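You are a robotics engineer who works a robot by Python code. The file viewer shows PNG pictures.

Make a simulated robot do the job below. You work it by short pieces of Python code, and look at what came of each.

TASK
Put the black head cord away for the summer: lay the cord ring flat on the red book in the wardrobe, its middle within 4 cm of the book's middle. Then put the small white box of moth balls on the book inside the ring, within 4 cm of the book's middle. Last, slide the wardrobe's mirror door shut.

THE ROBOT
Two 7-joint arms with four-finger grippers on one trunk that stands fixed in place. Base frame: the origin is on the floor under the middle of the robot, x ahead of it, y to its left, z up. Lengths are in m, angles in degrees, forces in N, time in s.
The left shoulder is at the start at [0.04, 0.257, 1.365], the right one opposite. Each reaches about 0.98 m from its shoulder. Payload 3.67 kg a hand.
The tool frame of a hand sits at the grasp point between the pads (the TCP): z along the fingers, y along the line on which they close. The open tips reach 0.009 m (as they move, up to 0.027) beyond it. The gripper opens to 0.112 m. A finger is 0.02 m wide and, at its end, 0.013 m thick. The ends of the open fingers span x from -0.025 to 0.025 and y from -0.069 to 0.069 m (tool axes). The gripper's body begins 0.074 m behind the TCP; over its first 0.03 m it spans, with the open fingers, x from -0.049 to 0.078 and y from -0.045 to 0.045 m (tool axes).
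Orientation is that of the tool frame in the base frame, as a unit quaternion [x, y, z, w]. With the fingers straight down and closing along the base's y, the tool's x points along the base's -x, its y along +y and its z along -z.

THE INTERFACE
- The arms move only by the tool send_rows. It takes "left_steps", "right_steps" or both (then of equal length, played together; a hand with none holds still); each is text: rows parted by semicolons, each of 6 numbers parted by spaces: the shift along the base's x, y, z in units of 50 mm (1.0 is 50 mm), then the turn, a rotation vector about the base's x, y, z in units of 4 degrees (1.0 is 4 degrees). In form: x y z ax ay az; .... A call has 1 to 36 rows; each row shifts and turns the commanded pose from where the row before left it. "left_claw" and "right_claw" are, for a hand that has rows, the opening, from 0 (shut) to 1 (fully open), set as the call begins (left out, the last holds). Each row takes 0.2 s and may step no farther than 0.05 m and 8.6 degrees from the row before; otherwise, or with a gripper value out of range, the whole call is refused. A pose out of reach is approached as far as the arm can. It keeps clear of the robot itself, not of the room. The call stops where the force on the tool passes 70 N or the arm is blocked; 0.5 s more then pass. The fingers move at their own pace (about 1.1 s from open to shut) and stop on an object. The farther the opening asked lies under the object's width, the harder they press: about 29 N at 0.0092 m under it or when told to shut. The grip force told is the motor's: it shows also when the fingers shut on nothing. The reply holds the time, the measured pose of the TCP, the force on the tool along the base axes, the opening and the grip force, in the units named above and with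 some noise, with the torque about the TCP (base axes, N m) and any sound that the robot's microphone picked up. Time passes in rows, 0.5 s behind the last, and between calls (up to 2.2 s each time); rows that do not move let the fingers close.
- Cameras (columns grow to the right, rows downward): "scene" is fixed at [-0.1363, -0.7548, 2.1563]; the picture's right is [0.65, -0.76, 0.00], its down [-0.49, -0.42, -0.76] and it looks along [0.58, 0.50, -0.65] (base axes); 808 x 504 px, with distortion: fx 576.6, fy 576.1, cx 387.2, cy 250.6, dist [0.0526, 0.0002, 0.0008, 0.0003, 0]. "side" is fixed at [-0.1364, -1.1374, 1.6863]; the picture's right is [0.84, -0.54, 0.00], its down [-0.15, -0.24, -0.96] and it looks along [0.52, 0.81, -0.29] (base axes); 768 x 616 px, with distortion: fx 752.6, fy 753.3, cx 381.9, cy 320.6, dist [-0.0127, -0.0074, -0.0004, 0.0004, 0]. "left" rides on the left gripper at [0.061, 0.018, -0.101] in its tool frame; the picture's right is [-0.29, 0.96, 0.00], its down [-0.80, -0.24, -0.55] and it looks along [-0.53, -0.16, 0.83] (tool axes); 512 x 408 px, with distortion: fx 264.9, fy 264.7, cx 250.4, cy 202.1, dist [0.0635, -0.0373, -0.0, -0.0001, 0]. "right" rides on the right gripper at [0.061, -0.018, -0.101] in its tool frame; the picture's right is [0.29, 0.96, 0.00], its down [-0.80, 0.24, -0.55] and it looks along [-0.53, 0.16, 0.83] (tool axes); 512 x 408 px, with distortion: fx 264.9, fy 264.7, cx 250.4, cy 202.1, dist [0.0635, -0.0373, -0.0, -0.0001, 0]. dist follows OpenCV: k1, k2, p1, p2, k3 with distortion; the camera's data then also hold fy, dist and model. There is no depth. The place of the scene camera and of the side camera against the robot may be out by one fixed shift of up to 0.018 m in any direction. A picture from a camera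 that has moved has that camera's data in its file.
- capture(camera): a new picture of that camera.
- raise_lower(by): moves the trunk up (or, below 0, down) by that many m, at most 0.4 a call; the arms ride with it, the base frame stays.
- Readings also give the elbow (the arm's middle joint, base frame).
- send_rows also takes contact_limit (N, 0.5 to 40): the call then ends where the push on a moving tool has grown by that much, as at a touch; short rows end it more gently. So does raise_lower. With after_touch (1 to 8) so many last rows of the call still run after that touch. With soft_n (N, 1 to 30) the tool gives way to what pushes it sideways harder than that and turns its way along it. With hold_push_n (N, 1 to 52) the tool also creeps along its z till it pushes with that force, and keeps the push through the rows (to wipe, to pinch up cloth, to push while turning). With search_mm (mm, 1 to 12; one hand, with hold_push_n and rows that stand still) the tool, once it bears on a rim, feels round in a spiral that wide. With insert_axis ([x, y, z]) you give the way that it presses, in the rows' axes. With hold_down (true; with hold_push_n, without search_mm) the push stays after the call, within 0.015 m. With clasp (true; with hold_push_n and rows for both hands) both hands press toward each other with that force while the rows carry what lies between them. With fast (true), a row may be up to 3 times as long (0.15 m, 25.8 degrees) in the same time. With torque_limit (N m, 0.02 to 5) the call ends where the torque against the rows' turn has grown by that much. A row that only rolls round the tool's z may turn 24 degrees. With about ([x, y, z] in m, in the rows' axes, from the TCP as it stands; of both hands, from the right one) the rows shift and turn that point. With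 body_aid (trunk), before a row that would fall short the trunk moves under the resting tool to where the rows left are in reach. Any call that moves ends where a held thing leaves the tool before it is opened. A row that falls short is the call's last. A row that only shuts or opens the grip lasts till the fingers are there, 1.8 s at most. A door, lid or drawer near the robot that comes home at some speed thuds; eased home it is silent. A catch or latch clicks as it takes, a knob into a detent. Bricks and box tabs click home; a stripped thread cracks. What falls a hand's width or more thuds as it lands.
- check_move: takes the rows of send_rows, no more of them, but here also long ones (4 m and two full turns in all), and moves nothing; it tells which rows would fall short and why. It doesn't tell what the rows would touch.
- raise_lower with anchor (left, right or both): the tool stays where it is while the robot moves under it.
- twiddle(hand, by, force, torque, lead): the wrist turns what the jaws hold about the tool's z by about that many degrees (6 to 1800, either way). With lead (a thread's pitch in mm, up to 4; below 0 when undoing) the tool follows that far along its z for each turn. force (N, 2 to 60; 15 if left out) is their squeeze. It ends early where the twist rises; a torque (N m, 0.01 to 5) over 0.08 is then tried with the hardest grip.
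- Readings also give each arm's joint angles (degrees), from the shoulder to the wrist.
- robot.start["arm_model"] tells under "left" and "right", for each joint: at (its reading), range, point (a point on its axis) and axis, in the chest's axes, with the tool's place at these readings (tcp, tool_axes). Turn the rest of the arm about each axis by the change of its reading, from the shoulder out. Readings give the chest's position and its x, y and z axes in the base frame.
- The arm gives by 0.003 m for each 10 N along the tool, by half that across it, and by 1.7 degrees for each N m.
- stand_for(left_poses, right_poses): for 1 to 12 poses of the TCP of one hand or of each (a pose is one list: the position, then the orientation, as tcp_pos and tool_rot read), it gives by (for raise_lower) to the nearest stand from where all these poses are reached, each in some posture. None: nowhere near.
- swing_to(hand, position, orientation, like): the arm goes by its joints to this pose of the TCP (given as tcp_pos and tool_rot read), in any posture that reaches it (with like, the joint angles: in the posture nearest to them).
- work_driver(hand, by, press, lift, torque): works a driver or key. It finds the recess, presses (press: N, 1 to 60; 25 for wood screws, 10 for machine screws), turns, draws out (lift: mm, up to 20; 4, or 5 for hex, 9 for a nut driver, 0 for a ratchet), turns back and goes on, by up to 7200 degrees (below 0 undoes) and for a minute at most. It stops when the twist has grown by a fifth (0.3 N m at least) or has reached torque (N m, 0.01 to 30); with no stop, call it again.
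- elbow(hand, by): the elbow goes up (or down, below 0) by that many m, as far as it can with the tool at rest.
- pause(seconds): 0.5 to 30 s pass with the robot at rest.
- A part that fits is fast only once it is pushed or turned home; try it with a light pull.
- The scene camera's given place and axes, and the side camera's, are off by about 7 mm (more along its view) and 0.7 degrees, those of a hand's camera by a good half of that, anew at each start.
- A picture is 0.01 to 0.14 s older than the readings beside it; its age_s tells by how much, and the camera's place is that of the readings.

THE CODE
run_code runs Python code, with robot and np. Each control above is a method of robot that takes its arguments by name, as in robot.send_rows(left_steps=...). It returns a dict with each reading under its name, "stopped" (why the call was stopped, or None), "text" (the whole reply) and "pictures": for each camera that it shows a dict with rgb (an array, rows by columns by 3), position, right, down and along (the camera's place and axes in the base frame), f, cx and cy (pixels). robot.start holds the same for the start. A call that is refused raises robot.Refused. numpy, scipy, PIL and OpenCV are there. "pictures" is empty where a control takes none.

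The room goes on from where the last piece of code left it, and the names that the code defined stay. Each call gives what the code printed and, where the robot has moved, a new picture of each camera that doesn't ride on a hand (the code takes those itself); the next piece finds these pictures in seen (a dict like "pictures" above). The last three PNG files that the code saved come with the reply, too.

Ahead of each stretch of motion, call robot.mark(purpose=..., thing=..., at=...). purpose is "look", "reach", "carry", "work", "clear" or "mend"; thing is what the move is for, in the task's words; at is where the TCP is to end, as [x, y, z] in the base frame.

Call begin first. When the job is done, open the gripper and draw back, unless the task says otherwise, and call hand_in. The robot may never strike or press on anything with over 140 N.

Request:
begin()

```text
The code runs in /workdir/runs/start0.
clock: 0.0
left_tcp_pos: [0.3532, 0.0042, 1.6365]
left_tool_rot: [0.001, 1.0, 0.001, -0.001]
left_wrist_force: [0.2, -0.1, -0.1]
left_ft_torque: [0.0, -0.02, 0.04]
left_finger_gap: 0.1119
left_grasp_force: 0.0
left_joint angles: [150.3, 17.6, -93.2, 76.7, -34.2, 114.7, -109.5]
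left_elbow: [0.2114, 0.3314, 1.6629]
right_tcp_pos: [0.4298, -0.4002, 1.6352]
right_tool_rot: [0.002, 1.0, 0.001, -0.001]
right_wrist_force: [-0.3, -0.4, 0.2]
right_ft_torque: [-0.03, -0.01, -0.01]
right_finger_gap: 0.1124
right_grasp_force: 0.1
right_joint angles: [-1.1, 145.9, 23.4, 74.1, 144.8, -114.9, 10.4]
right_elbow: [0.0756, -0.4414, 1.6633]
trunk travel left (down, up): [-0.484, 0.029]
chest position: [0.0044, -0.0008, 1.3688]
chest axes: [[1.0, -0.0002, -0.0032], [0.0002, 1.0, 0.0013], [0.0032, -0.0013, 1.0]]
at 0 s; pictures: scene, side
```

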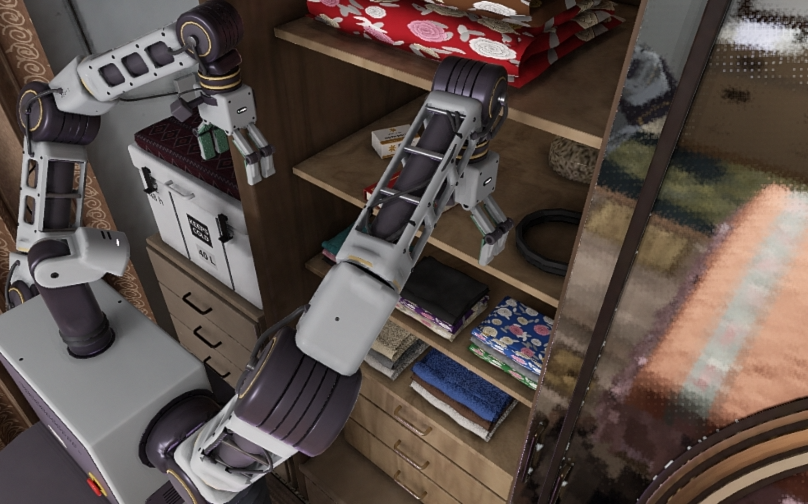

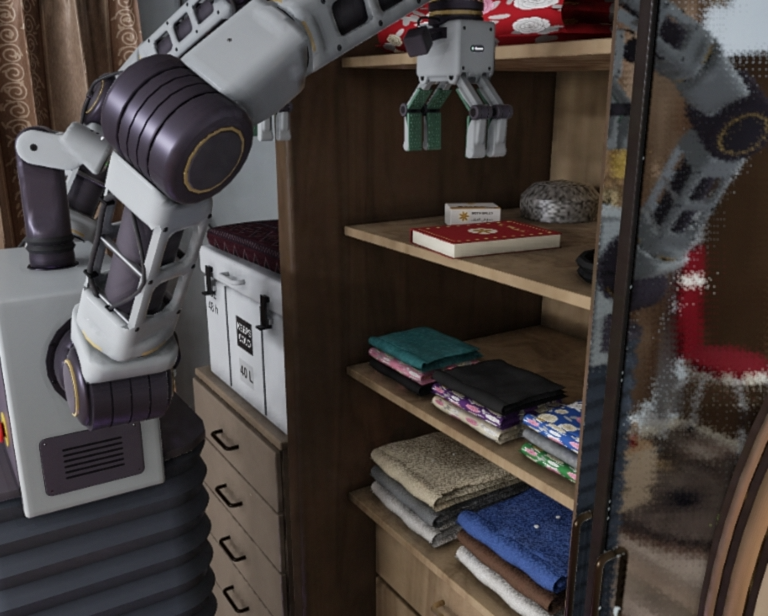

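```python
import numpy as np, cv2, json
from PIL import Image
S=robot.start
print(S.keys())
for k,v in S['pictures'].items():
    print(k,{a:(b if a!='rgb' else b.shape) for a,b in v.items()})
print(S['arm_model'])
L=robot.capture(camera='left'); R=robot.capture(camera='right')
print(L['text']);
for k,v in {**L['pictures'],**R['pictures']}.items():
    print(k,{a:(b if a!='rgb' else b.shape) for a,b in v.items()})
def save(p,name,crop=None,s=2):
    im=Image.fromarray(p['rgb'])
    if crop: im=im.crop(crop)
    im=im.resize((int(im.width*s),int(im.height*s)),Image.BICUBIC); im.save(name)
save(L['pictures']['left'],'l0.png');save(R['pictures']['right'],'r0.png')
save(S['pictures']['side'],'side0.png',(330,130,660,350),4)
```

```text
dict_keys(['stopped', 'text', 'clock', 'left_tcp_pos', 'left_tool_rot', 'left_wrist_force', 'left_ft_torque', 'left_finger_gap', 'left_grasp_force', 'left_joint angles', 'left_elbow', 'right_tcp_pos', 'right_tool_rot', 'right_wrist_force', 'right_ft_torque', 'right_finger_gap', 'right_grasp_force', 'right_joint angles', 'right_elbow', 'trunk travel left (down, up)', 'chest position', 'chest axes', 'pictures', 'arm_model'])
scene {'position': array([-0.1363, -0.7548,  2.1563]), 'right': array([ 0.6503, -0.7597,  0.    ]), 'down': array([-0.4915, -0.4207, -0.7626]), 'along': array([ 0.5793,  0.4959, -0.6469]), 'f': 576.6, 'cx': 387.2, 'cy': 250.6, 'fy': 576.1, 'dist': array([0.0526, 0.0002, 0.0008, 0.0003, 0.    ]), 'model': 'radial', 'age_s': 0.016, 'rgb': (504, 808, 3)}
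right {'position': array([ 0.3695, -0.417 ,  1.7372]), 'right': array([-0.2873,  0.9578,  0.0015]), 'down': array([0.7977, 0.2383, 0.554 ]), 'along': array([ 0.5303,  0.1603, -0.8325]), 'f': 264.9, 'cx': 250.4, 'cy': 202.1, 'fy': 264.7, 'dist': array([ 0.0635, -0.0373, -0.    , -0.0001,  0.    ]), 'model': 'radial', 'age_s': 0.014, 'rgb': (408, 512, 3)}
left {'position': array([0.2905, 0.0223, 1.7377]), 'right': array([0.288 , 0.9577, 0.0011]), 'down': array([ 0.798 , -0.2406,  0.5526]), 'along': array([ 0.5295, -0.1582, -0.8335]), 'f': 264.9, 'cx': 250.4, 'cy': 202.1, 'fy': 264.7, 'dist': array([ 0.0635, -0.0373, -0.    , -0.0001,  0.    ]), 'model': 'radial', 'age_s': 0.031, 'rgb': (408, 512, 3)}
side {'position': array([-0.1364, -1.1374,  1.6863]), 'right': array([ 0.8426, -0.5385,  0.    ]), 'down': array([-0.1548, -0.2422, -0.9578]), 'along': array([ 0.5158,  0.8071, -0.2875]), 'f': 752.6, 'cx': 381.9, 'cy': 320.6, 'fy': 753.3, 'dist': array([-0.0127, -0.0074, -0.0004,  0.0004,  0.    ]), 'model': 'radial', 'age_s': 0.024, 'rgb': (616, 768, 3)}
{'left': {'at': [150.3, 17.64, -93.19, 76.66, -34.23, 114.74, -109.48], 'range': [[-66.0, 170.0], [-23.0, 147.0], [-147.0, 147.0], [2.0, 144.0], [-164.0, 164.0], [-115.0, 115.0], [-172.0, 172.0]], 'point': [[0.0356, 0.1829, -0.0042], [0.0356, 0.2583, -0.0043], [0.0851, 0.2904, 0.0831], [0.207, 0.3344, 0.2947], [0.2587, 0.2417, 0.373], [0.3403, 0.0093, 0.4876], [0.3406, 0.0092, 0.4326]], 'axis': [[0.0, -1.0, 0.0013], [-0.8702, 0.0006, 0.4926], [-0.4695, -0.304, -0.8289], [0.8606, 0.0523, -0.5066], [-0.3004, 0.8554, -0.4219], [0.9429, 0.3332, 0.0041], [-0.0052, 0.0022, 1.0]], 'slides': [False, False, False, False, False, False, False], 'tcp': [0.3415, 0.0088, 0.2661], 'tool_axes': [[-1.0, 0.0003, -0.0052], [0.0003, 1.0, -0.0022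], [0.0052, -0.0022, -1.0]]}, 'right': {'at': [-1.08, 145.9, 23.45, 74.12, 144.79, -114.88, 10.39], 'range': [[-66.0, 170.0], [-23.0, 147.0], [-147.0, 147.0], [2.0, 144.0], [-164.0, 164.0], [-115.0, 115.0], [-172.0, 172.0]], 'point': [[0.0356, -0.1793, -0.0037], [0.0356, -0.2548, -0.0036], [0.037, -0.3138, 0.0838], [0.07, -0.4407, 0.2944], [0.1759, -0.4401, 0.3729], [0.4175, -0.3955, 0.4889], [0.4179, -0.3956, 0.4339]], 'axis': [[0.0, -1.0, 0.0013], [-0.9999, 0.0, 0.0157], [0.013, -0.5595, 0.8287], [-0.3898, 0.7604, 0.5195], [0.8892, 0.1641, 0.427], [0.1804, -0.9836, 0.0024], [0.0072, -0.0011, -1.0]], 'slides': [False, False, False, False, False, False, False], 'tcp': [0.4191, -0.3957, 0.2674], 'tool_axes': [[-1.0, -0.0001, -0.0072], [-0.0001, 1.0, -0.0011], [0.0072, -0.0011, -1.0]]}}
taken
left {'position': array([0.2905, 0.0223, 1.7377]), 'right': array([0.288 , 0.9577, 0.0011]), 'down': array([ 0.798 , -0.2406,  0.5526]), 'along': array([ 0.5295, -0.1582, -0.8335]), 'f': 264.9, 'cx': 250.4, 'cy': 202.1, 'fy': 264.7, 'dist': array([ 0.0635, -0.0373, -0.    , -0.0001,  0.    ]), 'model': 'radial', 'age_s': 0.031, 'rgb': (408, 512, 3)}
right {'position': array([ 0.3695, -0.417 ,  1.7372]), 'right': array([-0.2873,  0.9578,  0.0015]), 'down': array([0.7977, 0.2383, 0.554 ]), 'along': array([ 0.5303,  0.1603, -0.8325]), 'f': 264.9, 'cx': 250.4, 'cy': 202.1, 'fy': 264.7, 'dist': array([ 0.0635, -0.0373, -0.    , -0.0001,  0.    ]), 'model': 'radial', 'age_s': 0.014, 'rgb': (408, 512, 3)}
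at 0 s; pictures: l0.png, r0.png, side0.png
```

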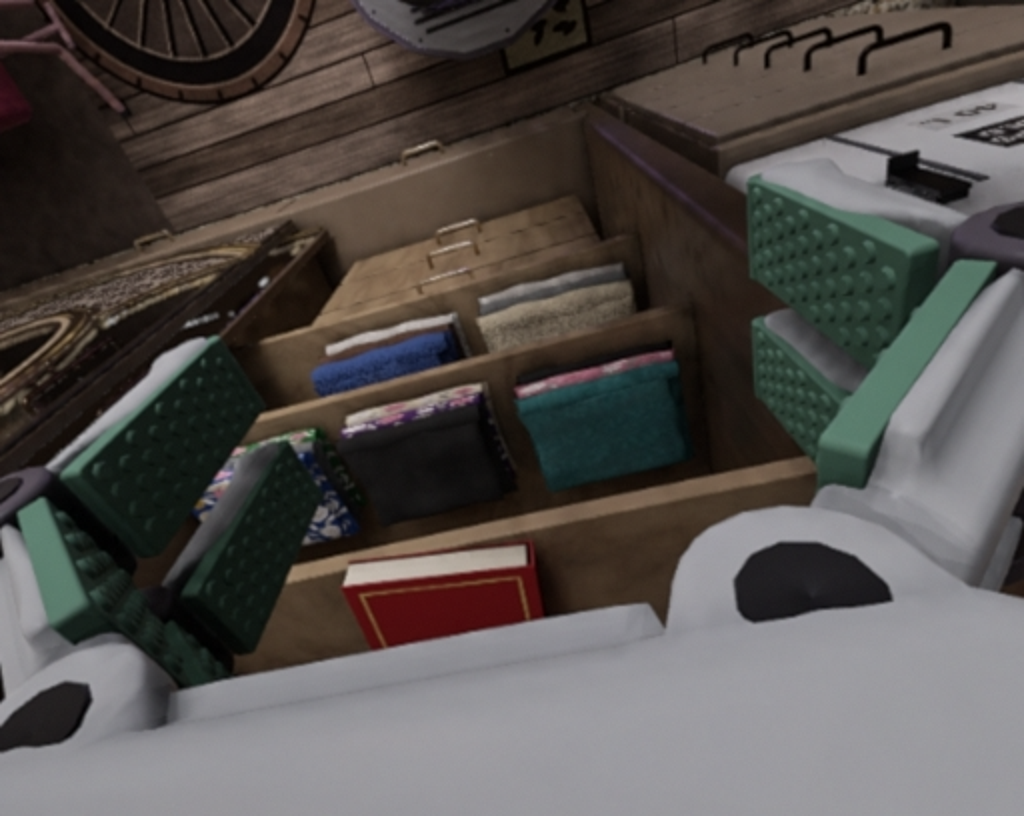

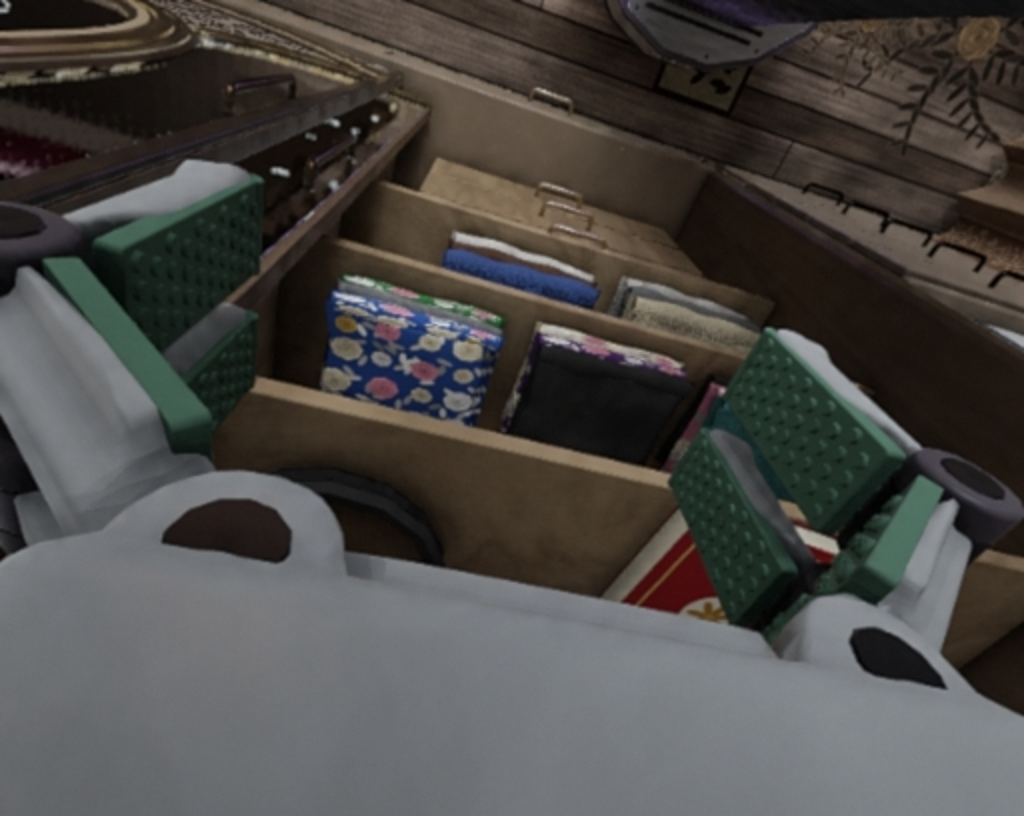

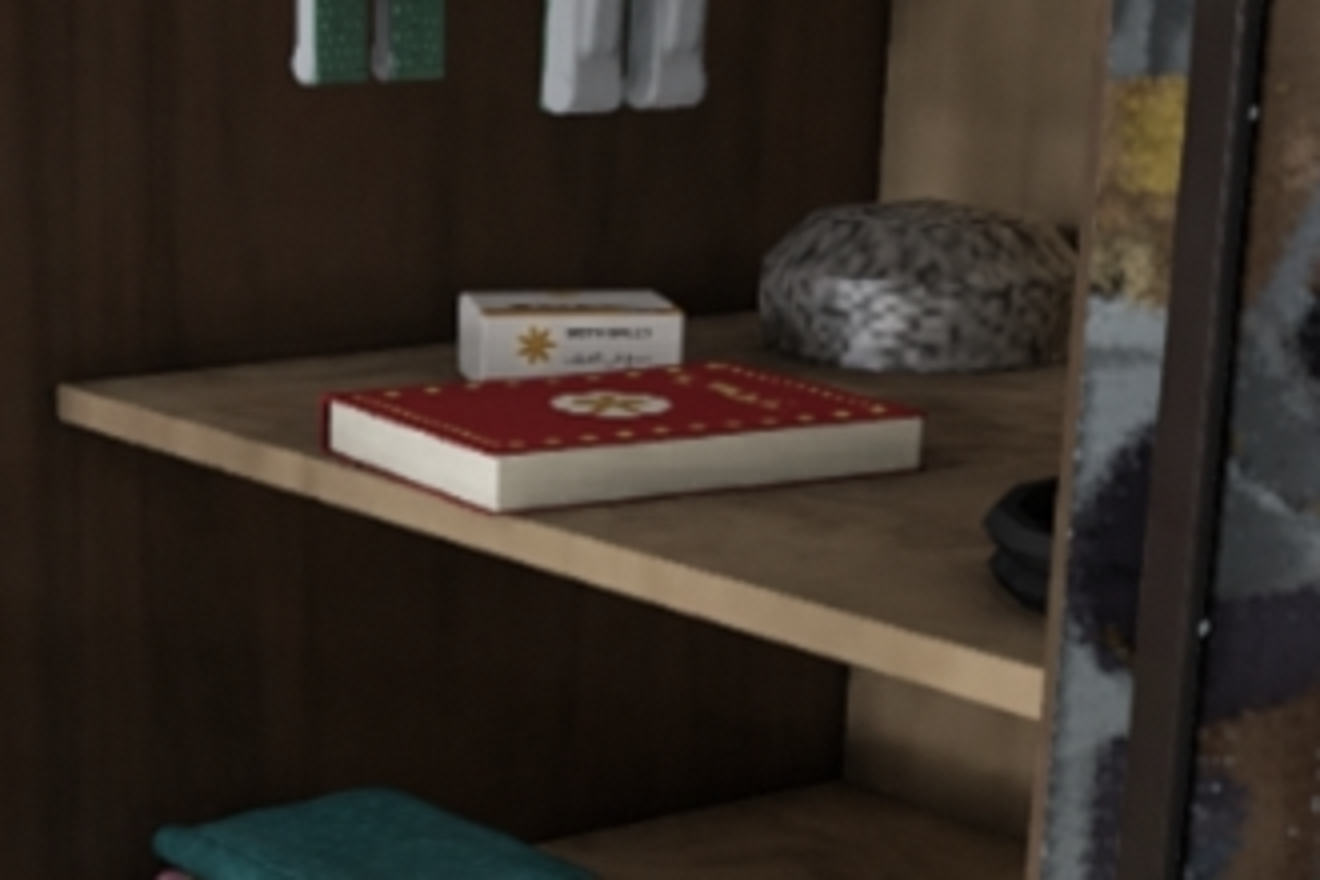

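```python
P0={'scene':S['pictures']['scene'],'side':S['pictures']['side'],'left':L['pictures']['left'],'right':R['pictures']['right']}
def save(p,name,crop=None,s=2,g=1.0,grid=None):
    a=p['rgb']
    if g!=1: a=(255*(a/255.)**g).astype(np.uint8)
    im=Image.fromarray(a)
    if crop is None: crop=(0,0,im.width,im.height)
    im=im.crop(crop)
    im=im.resize((int(im.width*s),int(im.height*s)),Image.BICUBIC)
    if grid:
        a=np.array(im)
        for x in range((crop[0]//grid+1)*grid,crop[2],grid):
            X=int((x-crop[0]+.5)*s); cv2.line(a,(X,0),(X,8),(0,255,255),1); cv2.putText(a,str(x),(X-12,20),0,0.4,(0,255,255),1)
            for y in range((crop[1]//grid+1)*grid,crop[3],grid):
                Y=int((y-crop[1]+.5)*s); cv2.circle(a,(X,Y),1,(0,255,255),-1)
        for y in range((crop[1]//grid+1)*grid,crop[3],grid):
            Y=int((y-crop[1]+.5)*s); cv2.putText(a,str(y),(0,Y+4),0,0.4,(0,255,255),1)
        im=Image.fromarray(a)
    im.save(name)
save(P0['scene'],'a.png',(260,0,680,320),3,0.7,20)
save(P0['scene'],'b.png',(440,280,700,504),4,0.6,20)
save(P0['side'],'c.png',(500,400,768,616),4,0.6,20)
```

```text
at 0 s; pictures: a.png, b.png, c.png
```

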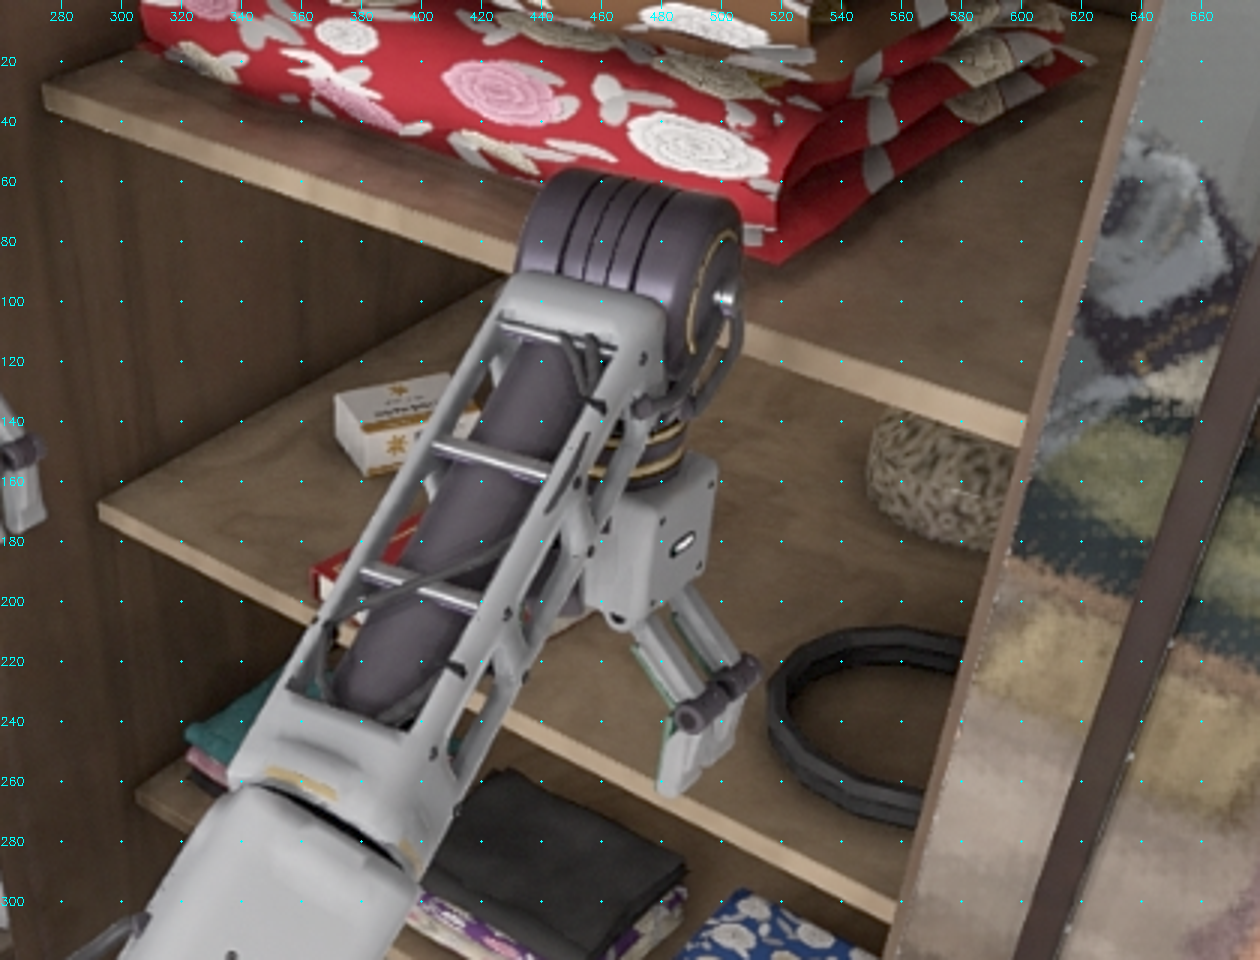

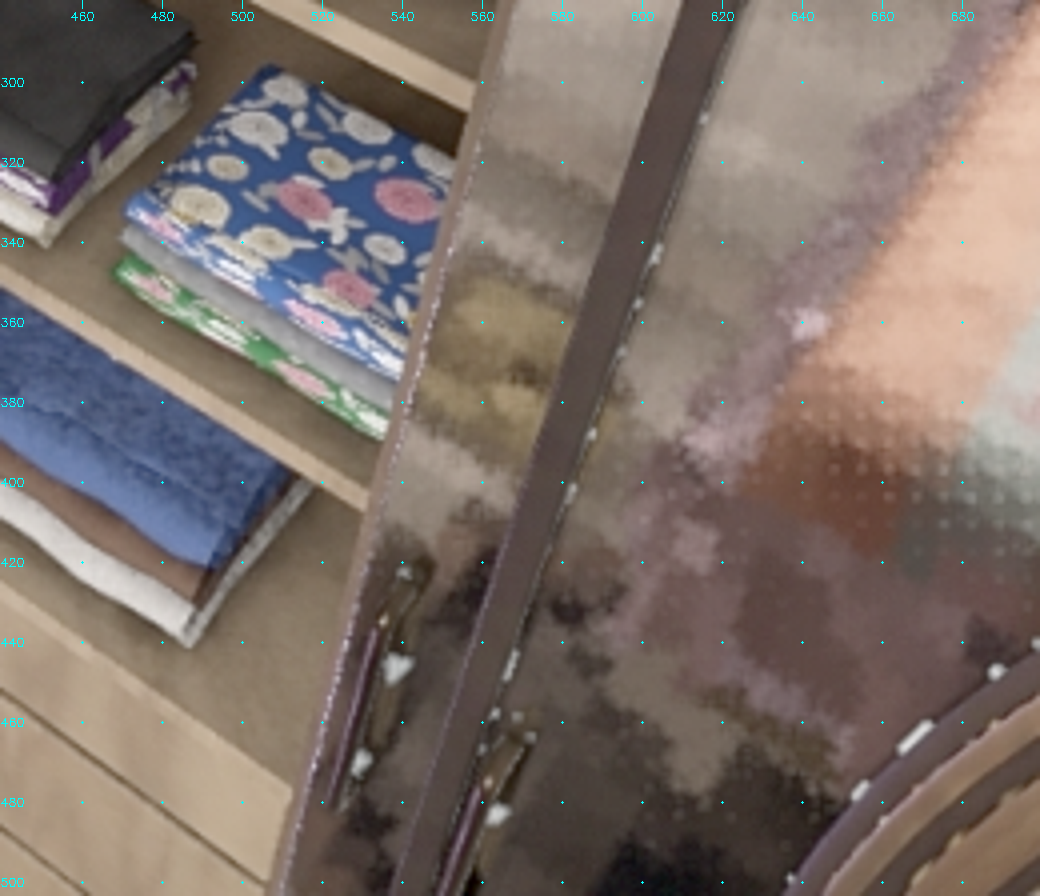

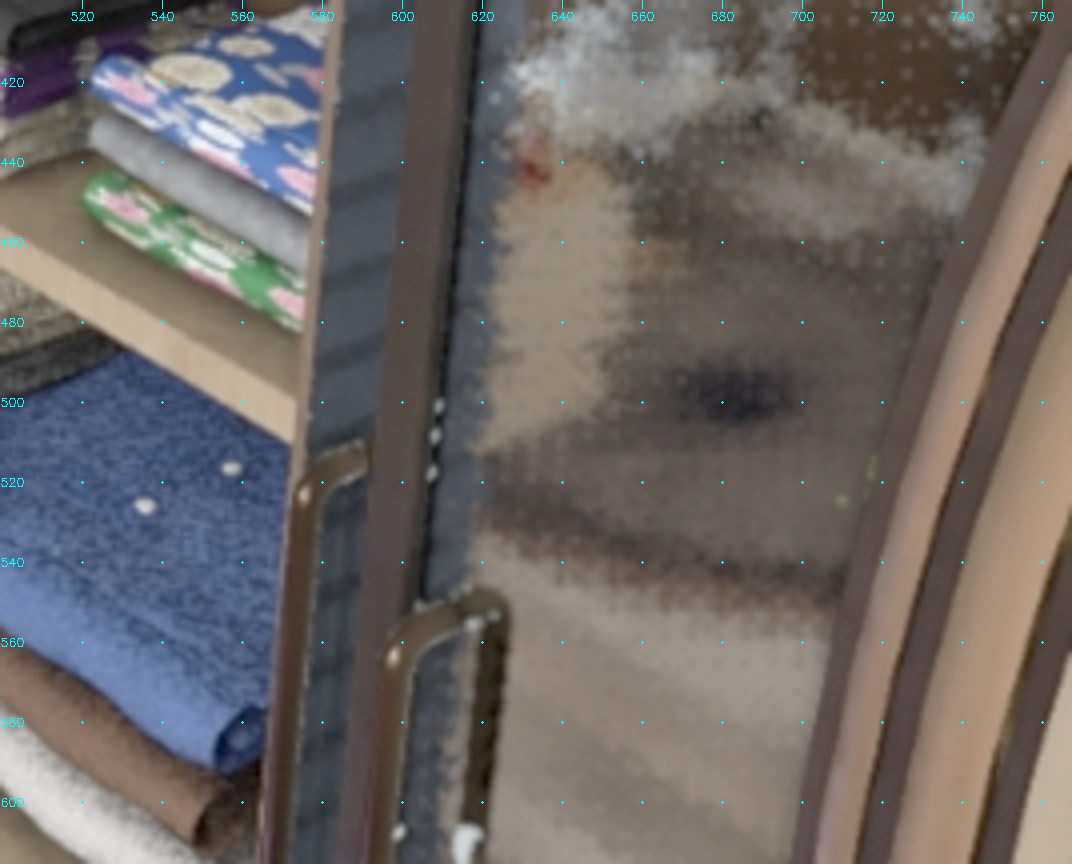

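```python
from scipy.spatial.transform import Rotation as Rot
from scipy.optimize import least_squares
np.set_printoptions(precision=4,suppress=True)
def Kof(p): return np.array([[p['f'],0,p['cx']],[0,p['fy'],p['cy']],[0,0,1.]])
def Rof(p): return np.array([p['right'],p['down'],p['along']])
def ray(p,u,v):
    x=cv2.undistortPoints(np.array([[[u,v]]],float),Kof(p),np.array(p['dist'],float))[0,0]
    d=Rof(p).T@np.array([x[0],x[1],1]); return np.array(p['position']),d/np.linalg.norm(d)
def proj(p,X):
    X=np.atleast_2d(np.array(X,float)); c=(X-p['position'])@Rof(p).T
    return cv2.projectPoints(c,np.zeros(3),np.zeros(3),Kof(p),np.array(p['dist'],float))[0][:,0]
def tri(*obs):
    A=np.zeros((3,3));b=np.zeros(3)
    for p,u,v in obs:
        o,d=ray(p,u,v);M=np.eye(3)-np.outer(d,d);A+=M;b+=M@o
    X=np.linalg.solve(A,b)
    return X,[np.round(proj(p,X)[0]-[u,v],1) for p,u,v in obs]
def onp(p,u,v,ax,val):
    o,d=ray(p,u,v);return o+d*(val-o[ax])/d[ax]
sc,sd,lf,rt=P0['scene'],P0['side'],P0['left'],P0['right']
print('shelf corner',tri((sc,292.5,168),(sd,344.2,226)))
print('upper shelf corner',tri((sc,274.3,29),(sd,342,58)))
print('lower shelf corner',tri((sc,305,263.5),(sd,347,368)))
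print('book FL top',tri((sc,363.5,188),(sd,410,228.5),(lf,266.5,270)))
print('box corner',tri((sc,371,131),(sd,444.5,203.3)))
print('box corner2',tri((sc,380,141.5),(sd,449.5,207.5)))
print('handle1 top',tri((sc,534.5,434),(sd,576,521)))
print('handle2 top',tri((sc,560,478),(sd,599,561)))
print(proj(sc,S['right_tcp_pos']),proj(sd,S['right_tcp_pos']),proj(sc,S['left_tcp_pos']),proj(sd,S['left_tcp_pos']))
save(sd,'a.png',(320,0,680,260),3.5,0.6,20)
save(rt,'b.png',(0,0,256,204),5,0.6,20)
save(lf,'c.png',(0,60,256,264),5,0.6,20)
```

```text
shelf corner (array([0.5978, 0.1586, 1.4345]), [array([ 1.7, -0.9]), array([-2.1,  0.8])])
upper shelf corner (array([0.6004, 0.1627, 1.7506]), [array([ 2.1, -1.2]), array([-2.3,  1. ])])
lower shelf corner (array([0.6016, 0.1615, 1.1327]), [array([ 1.4, -0.8]), array([-1.9,  0.7])])
book FL top (array([ 0.6126, -0.0469,  1.4547]), [array([0. , 1.7]), array([-3.4,  2.7]), array([0.6, 6.8])])
box corner (array([0.7952, 0.09  , 1.4729]), [array([ 1.3, -0.8]), array([-1.7,  0.8])])
box corner2 (array([0.7711, 0.0408, 1.4725]), [array([ 1.1, -0.6]), array([-1.4,  0.7])])
handle1 top (array([ 0.5181, -0.5656,  1.1719]), [array([ 0.5, -0.2]), array([-0.9,  0.3])])
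handle2 top (array([ 0.469 , -0.6446,  1.1766]), [array([ 1.5, -0.7]), array([-2.6,  0.9])])
[[454.9672 230.0182]] [[448.7304 139.1976]] [[237.0419 155.6636]] [[254.0046 127.706 ]]
at 0 s; pictures: a.png, b.png, c.png
```

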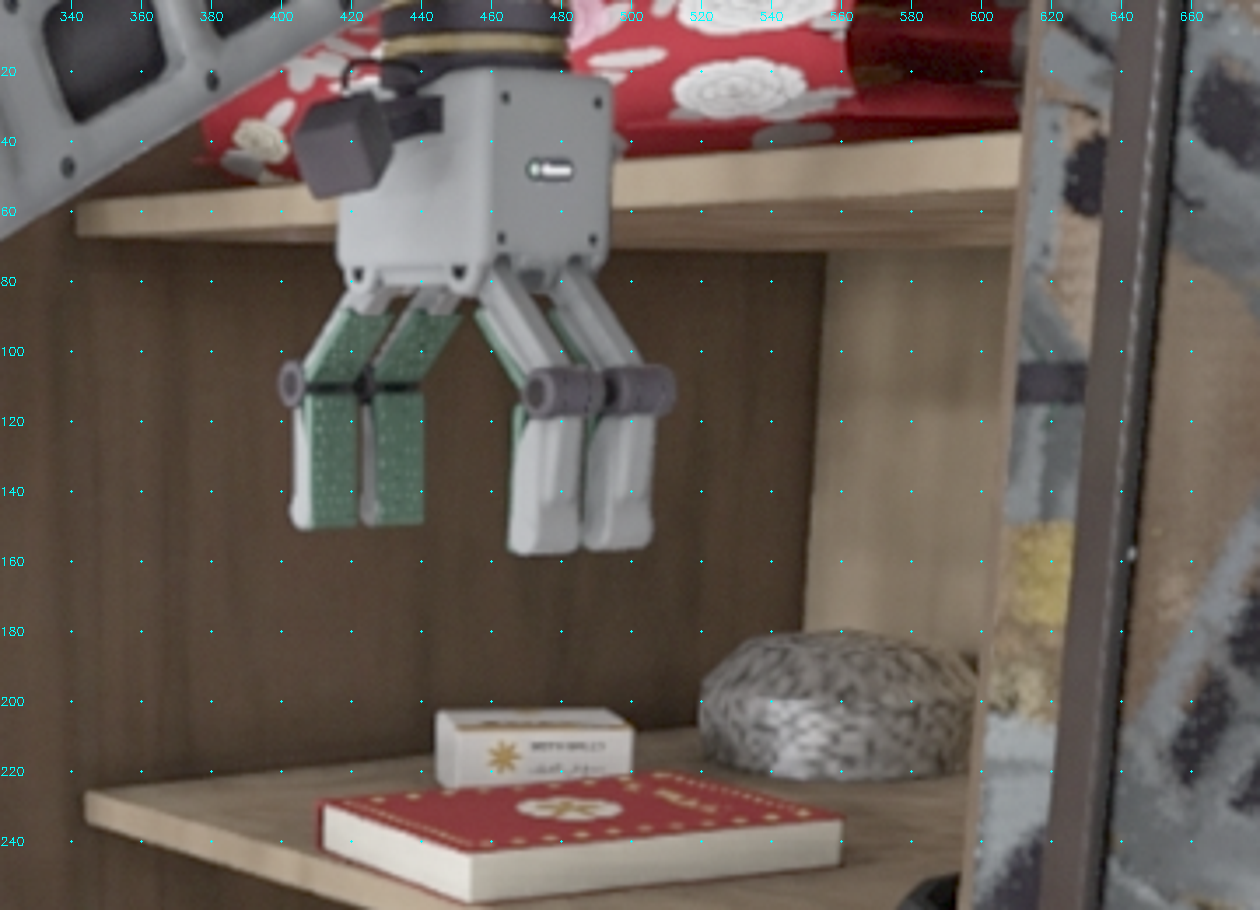

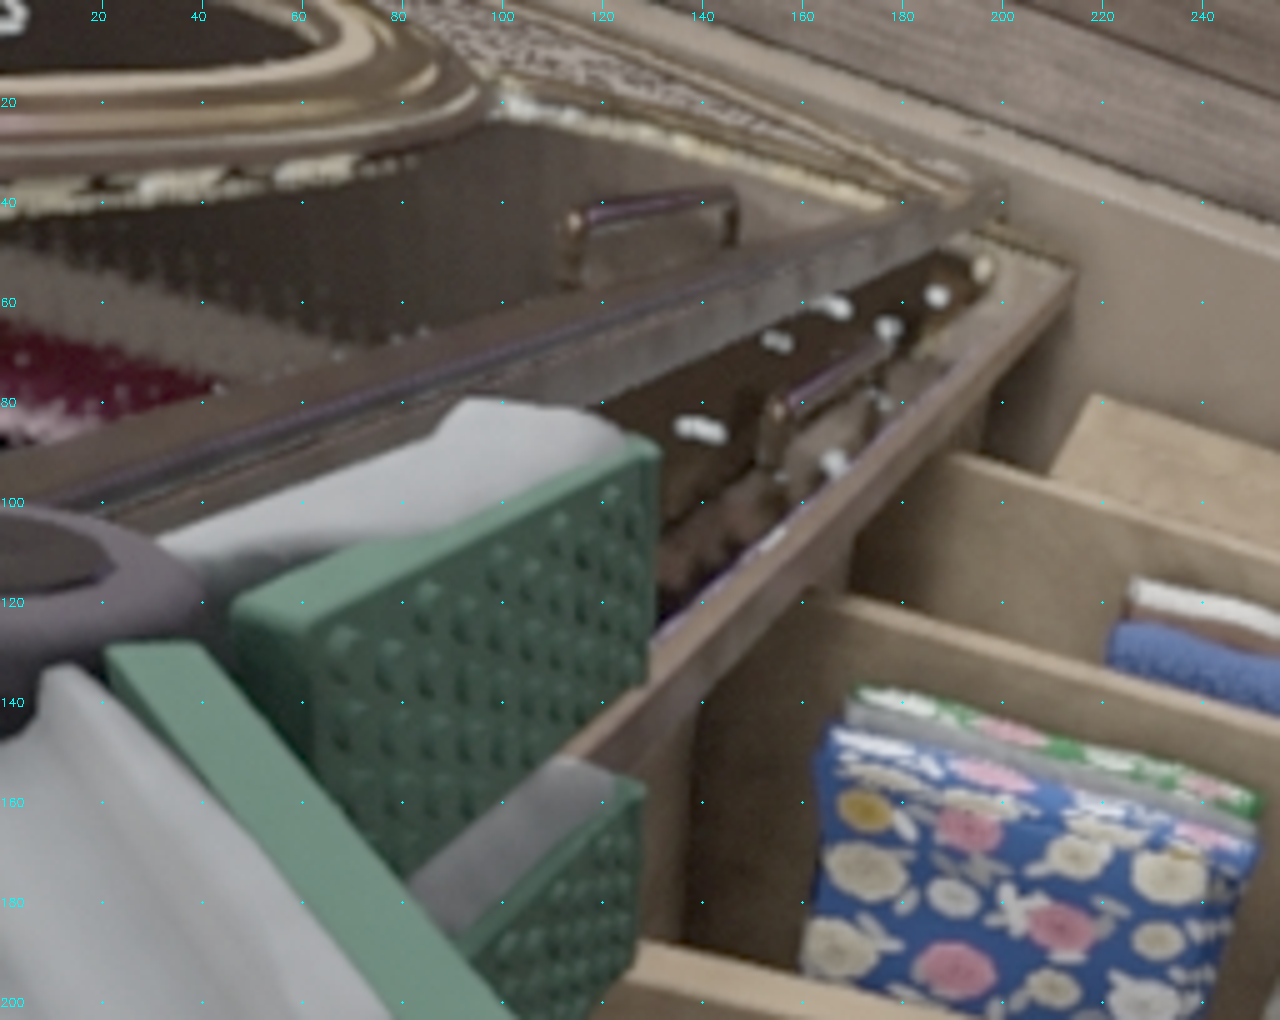

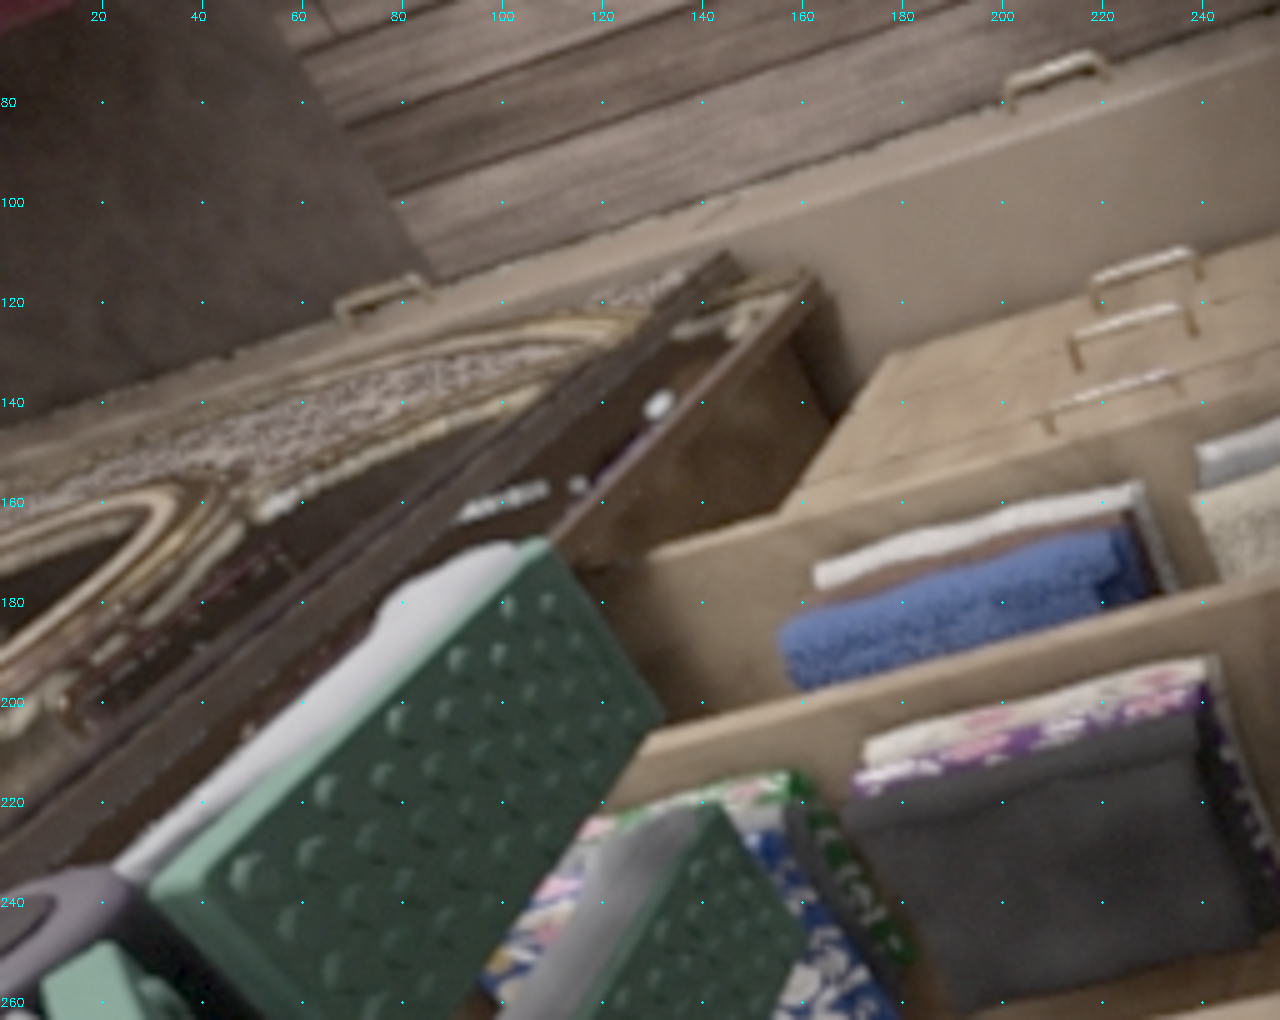

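```python
save(lf,'a.png',(130,100,430,340),4,0.6,20)
save(rt,'b.png',(100,120,440,330),4,0.6,20)
save(sd,'c.png',(330,300,620,616),3.5,0.6,20)
```

```text
at 0 s; pictures: a.png, b.png, c.png
```

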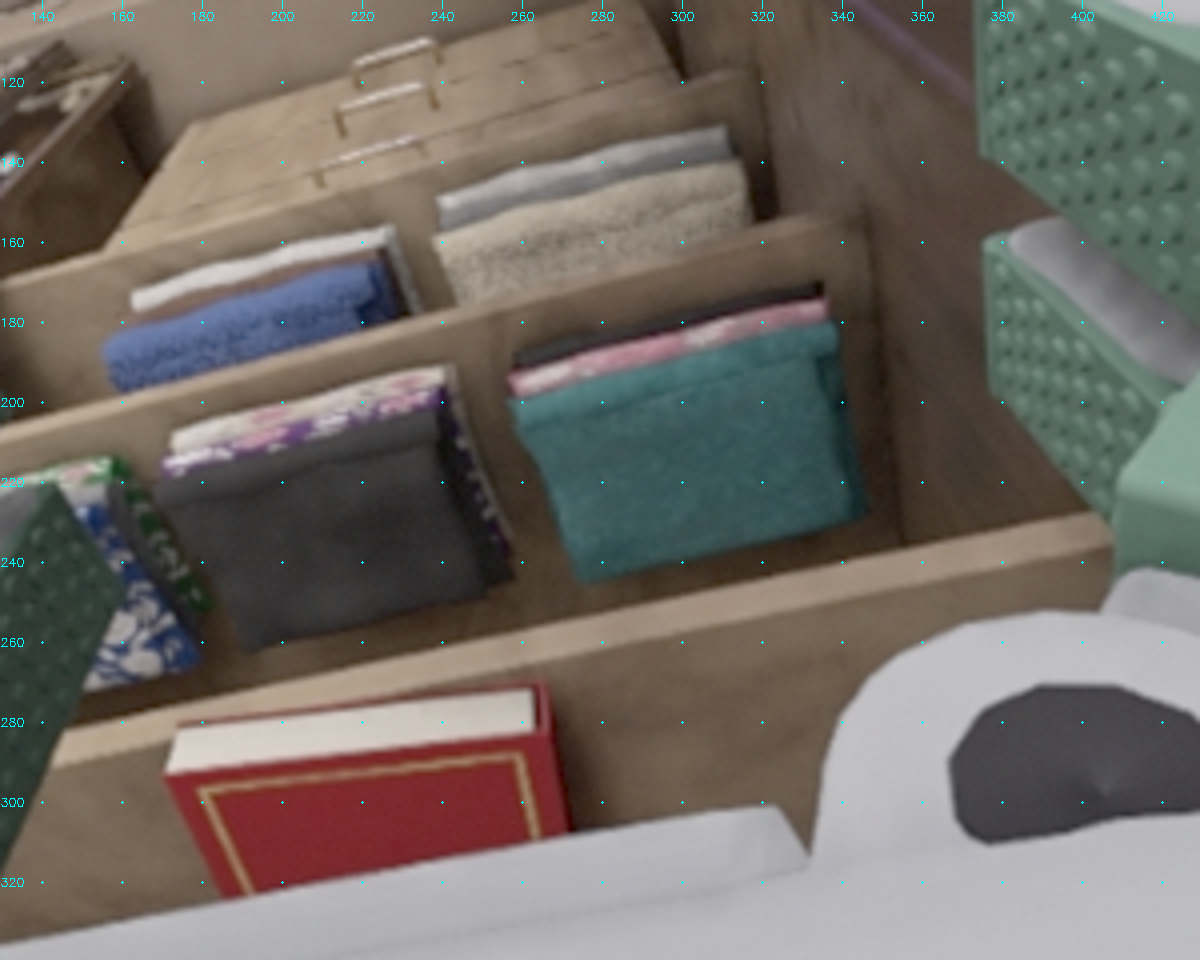

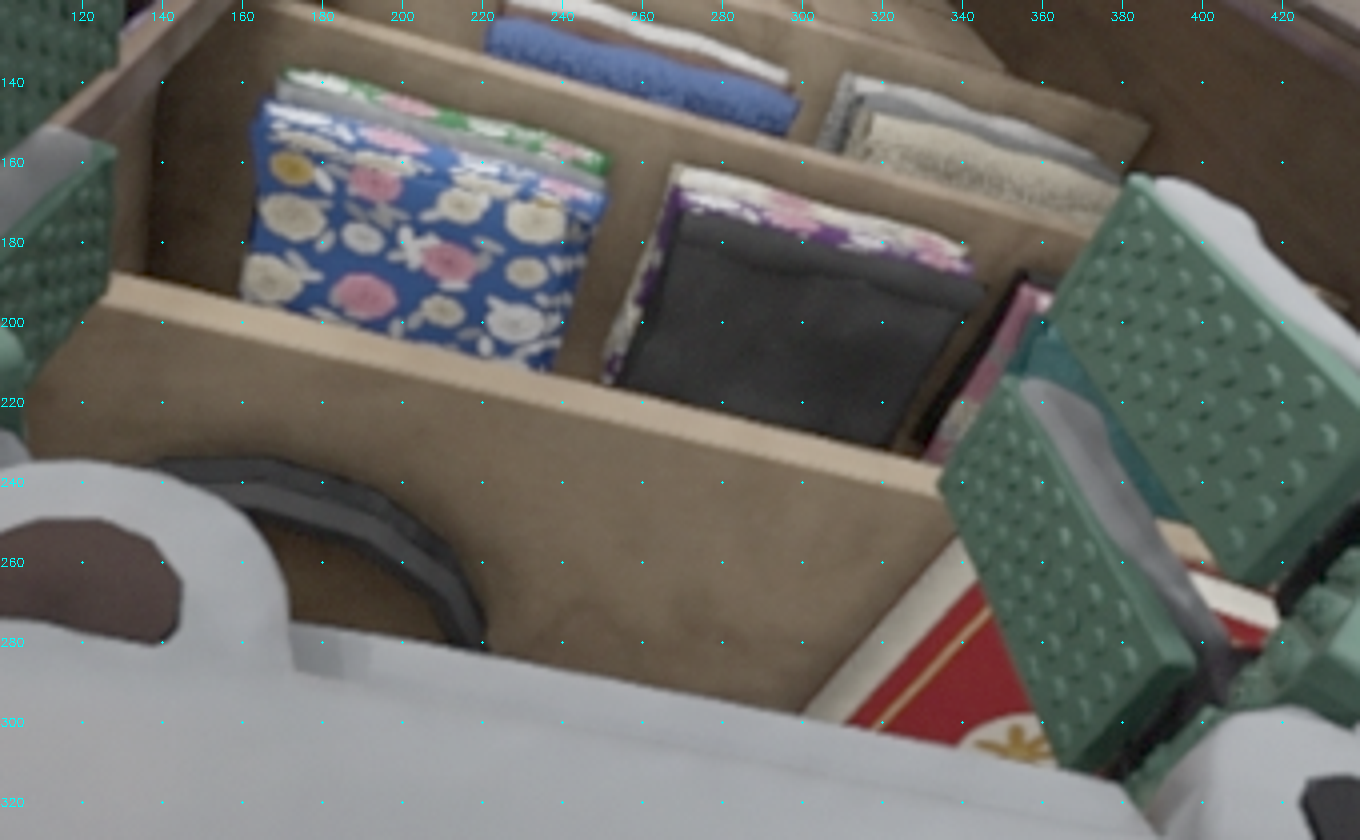

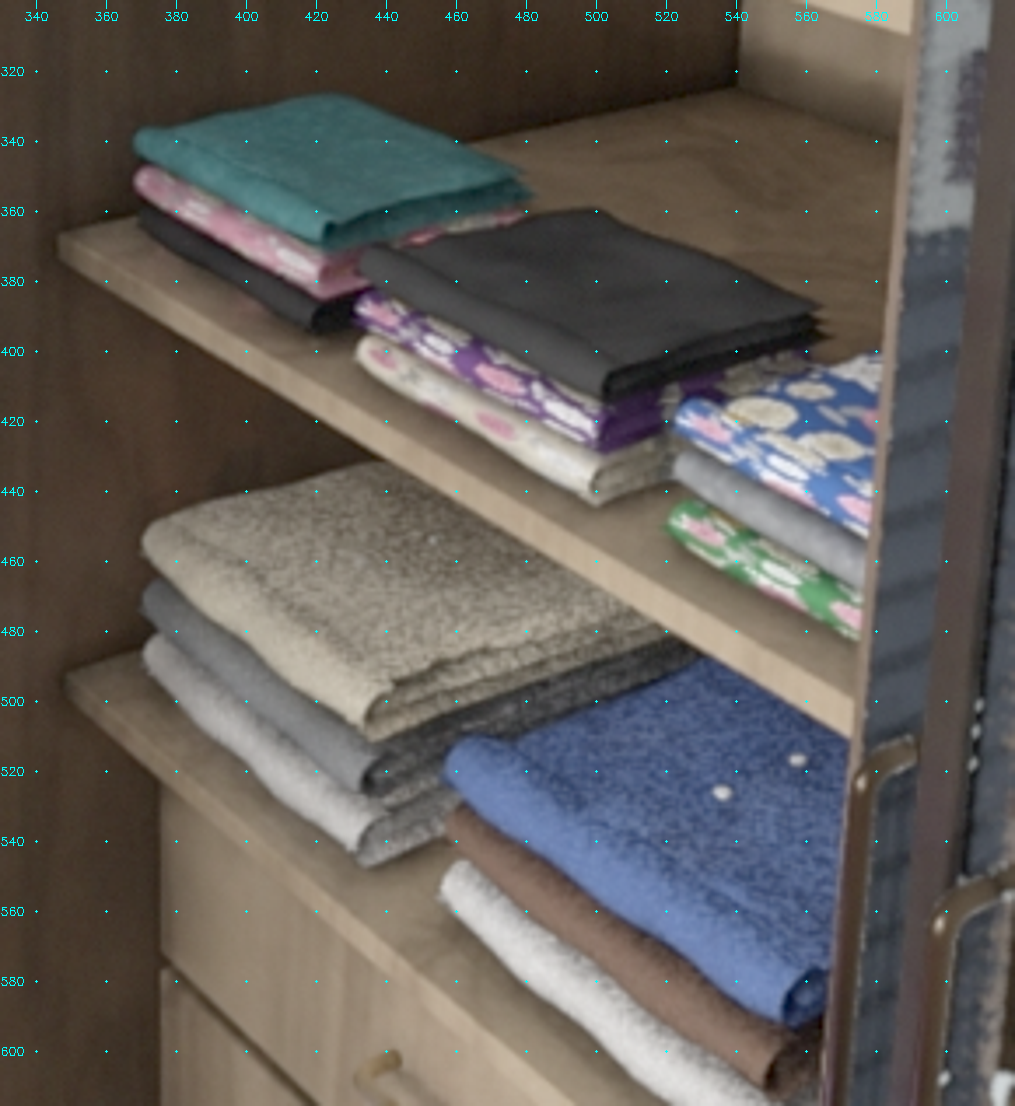

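```python
save(sc,'a.png',(470,180,610,320),8,0.5,10)
save(sc,'b.png',(280,220,560,504),4,0.6,20)
save(sd,'c.png',(400,185,610,315),6,0.6,10)
```

```text
at 0 s; pictures: a.png, b.png, c.png
```

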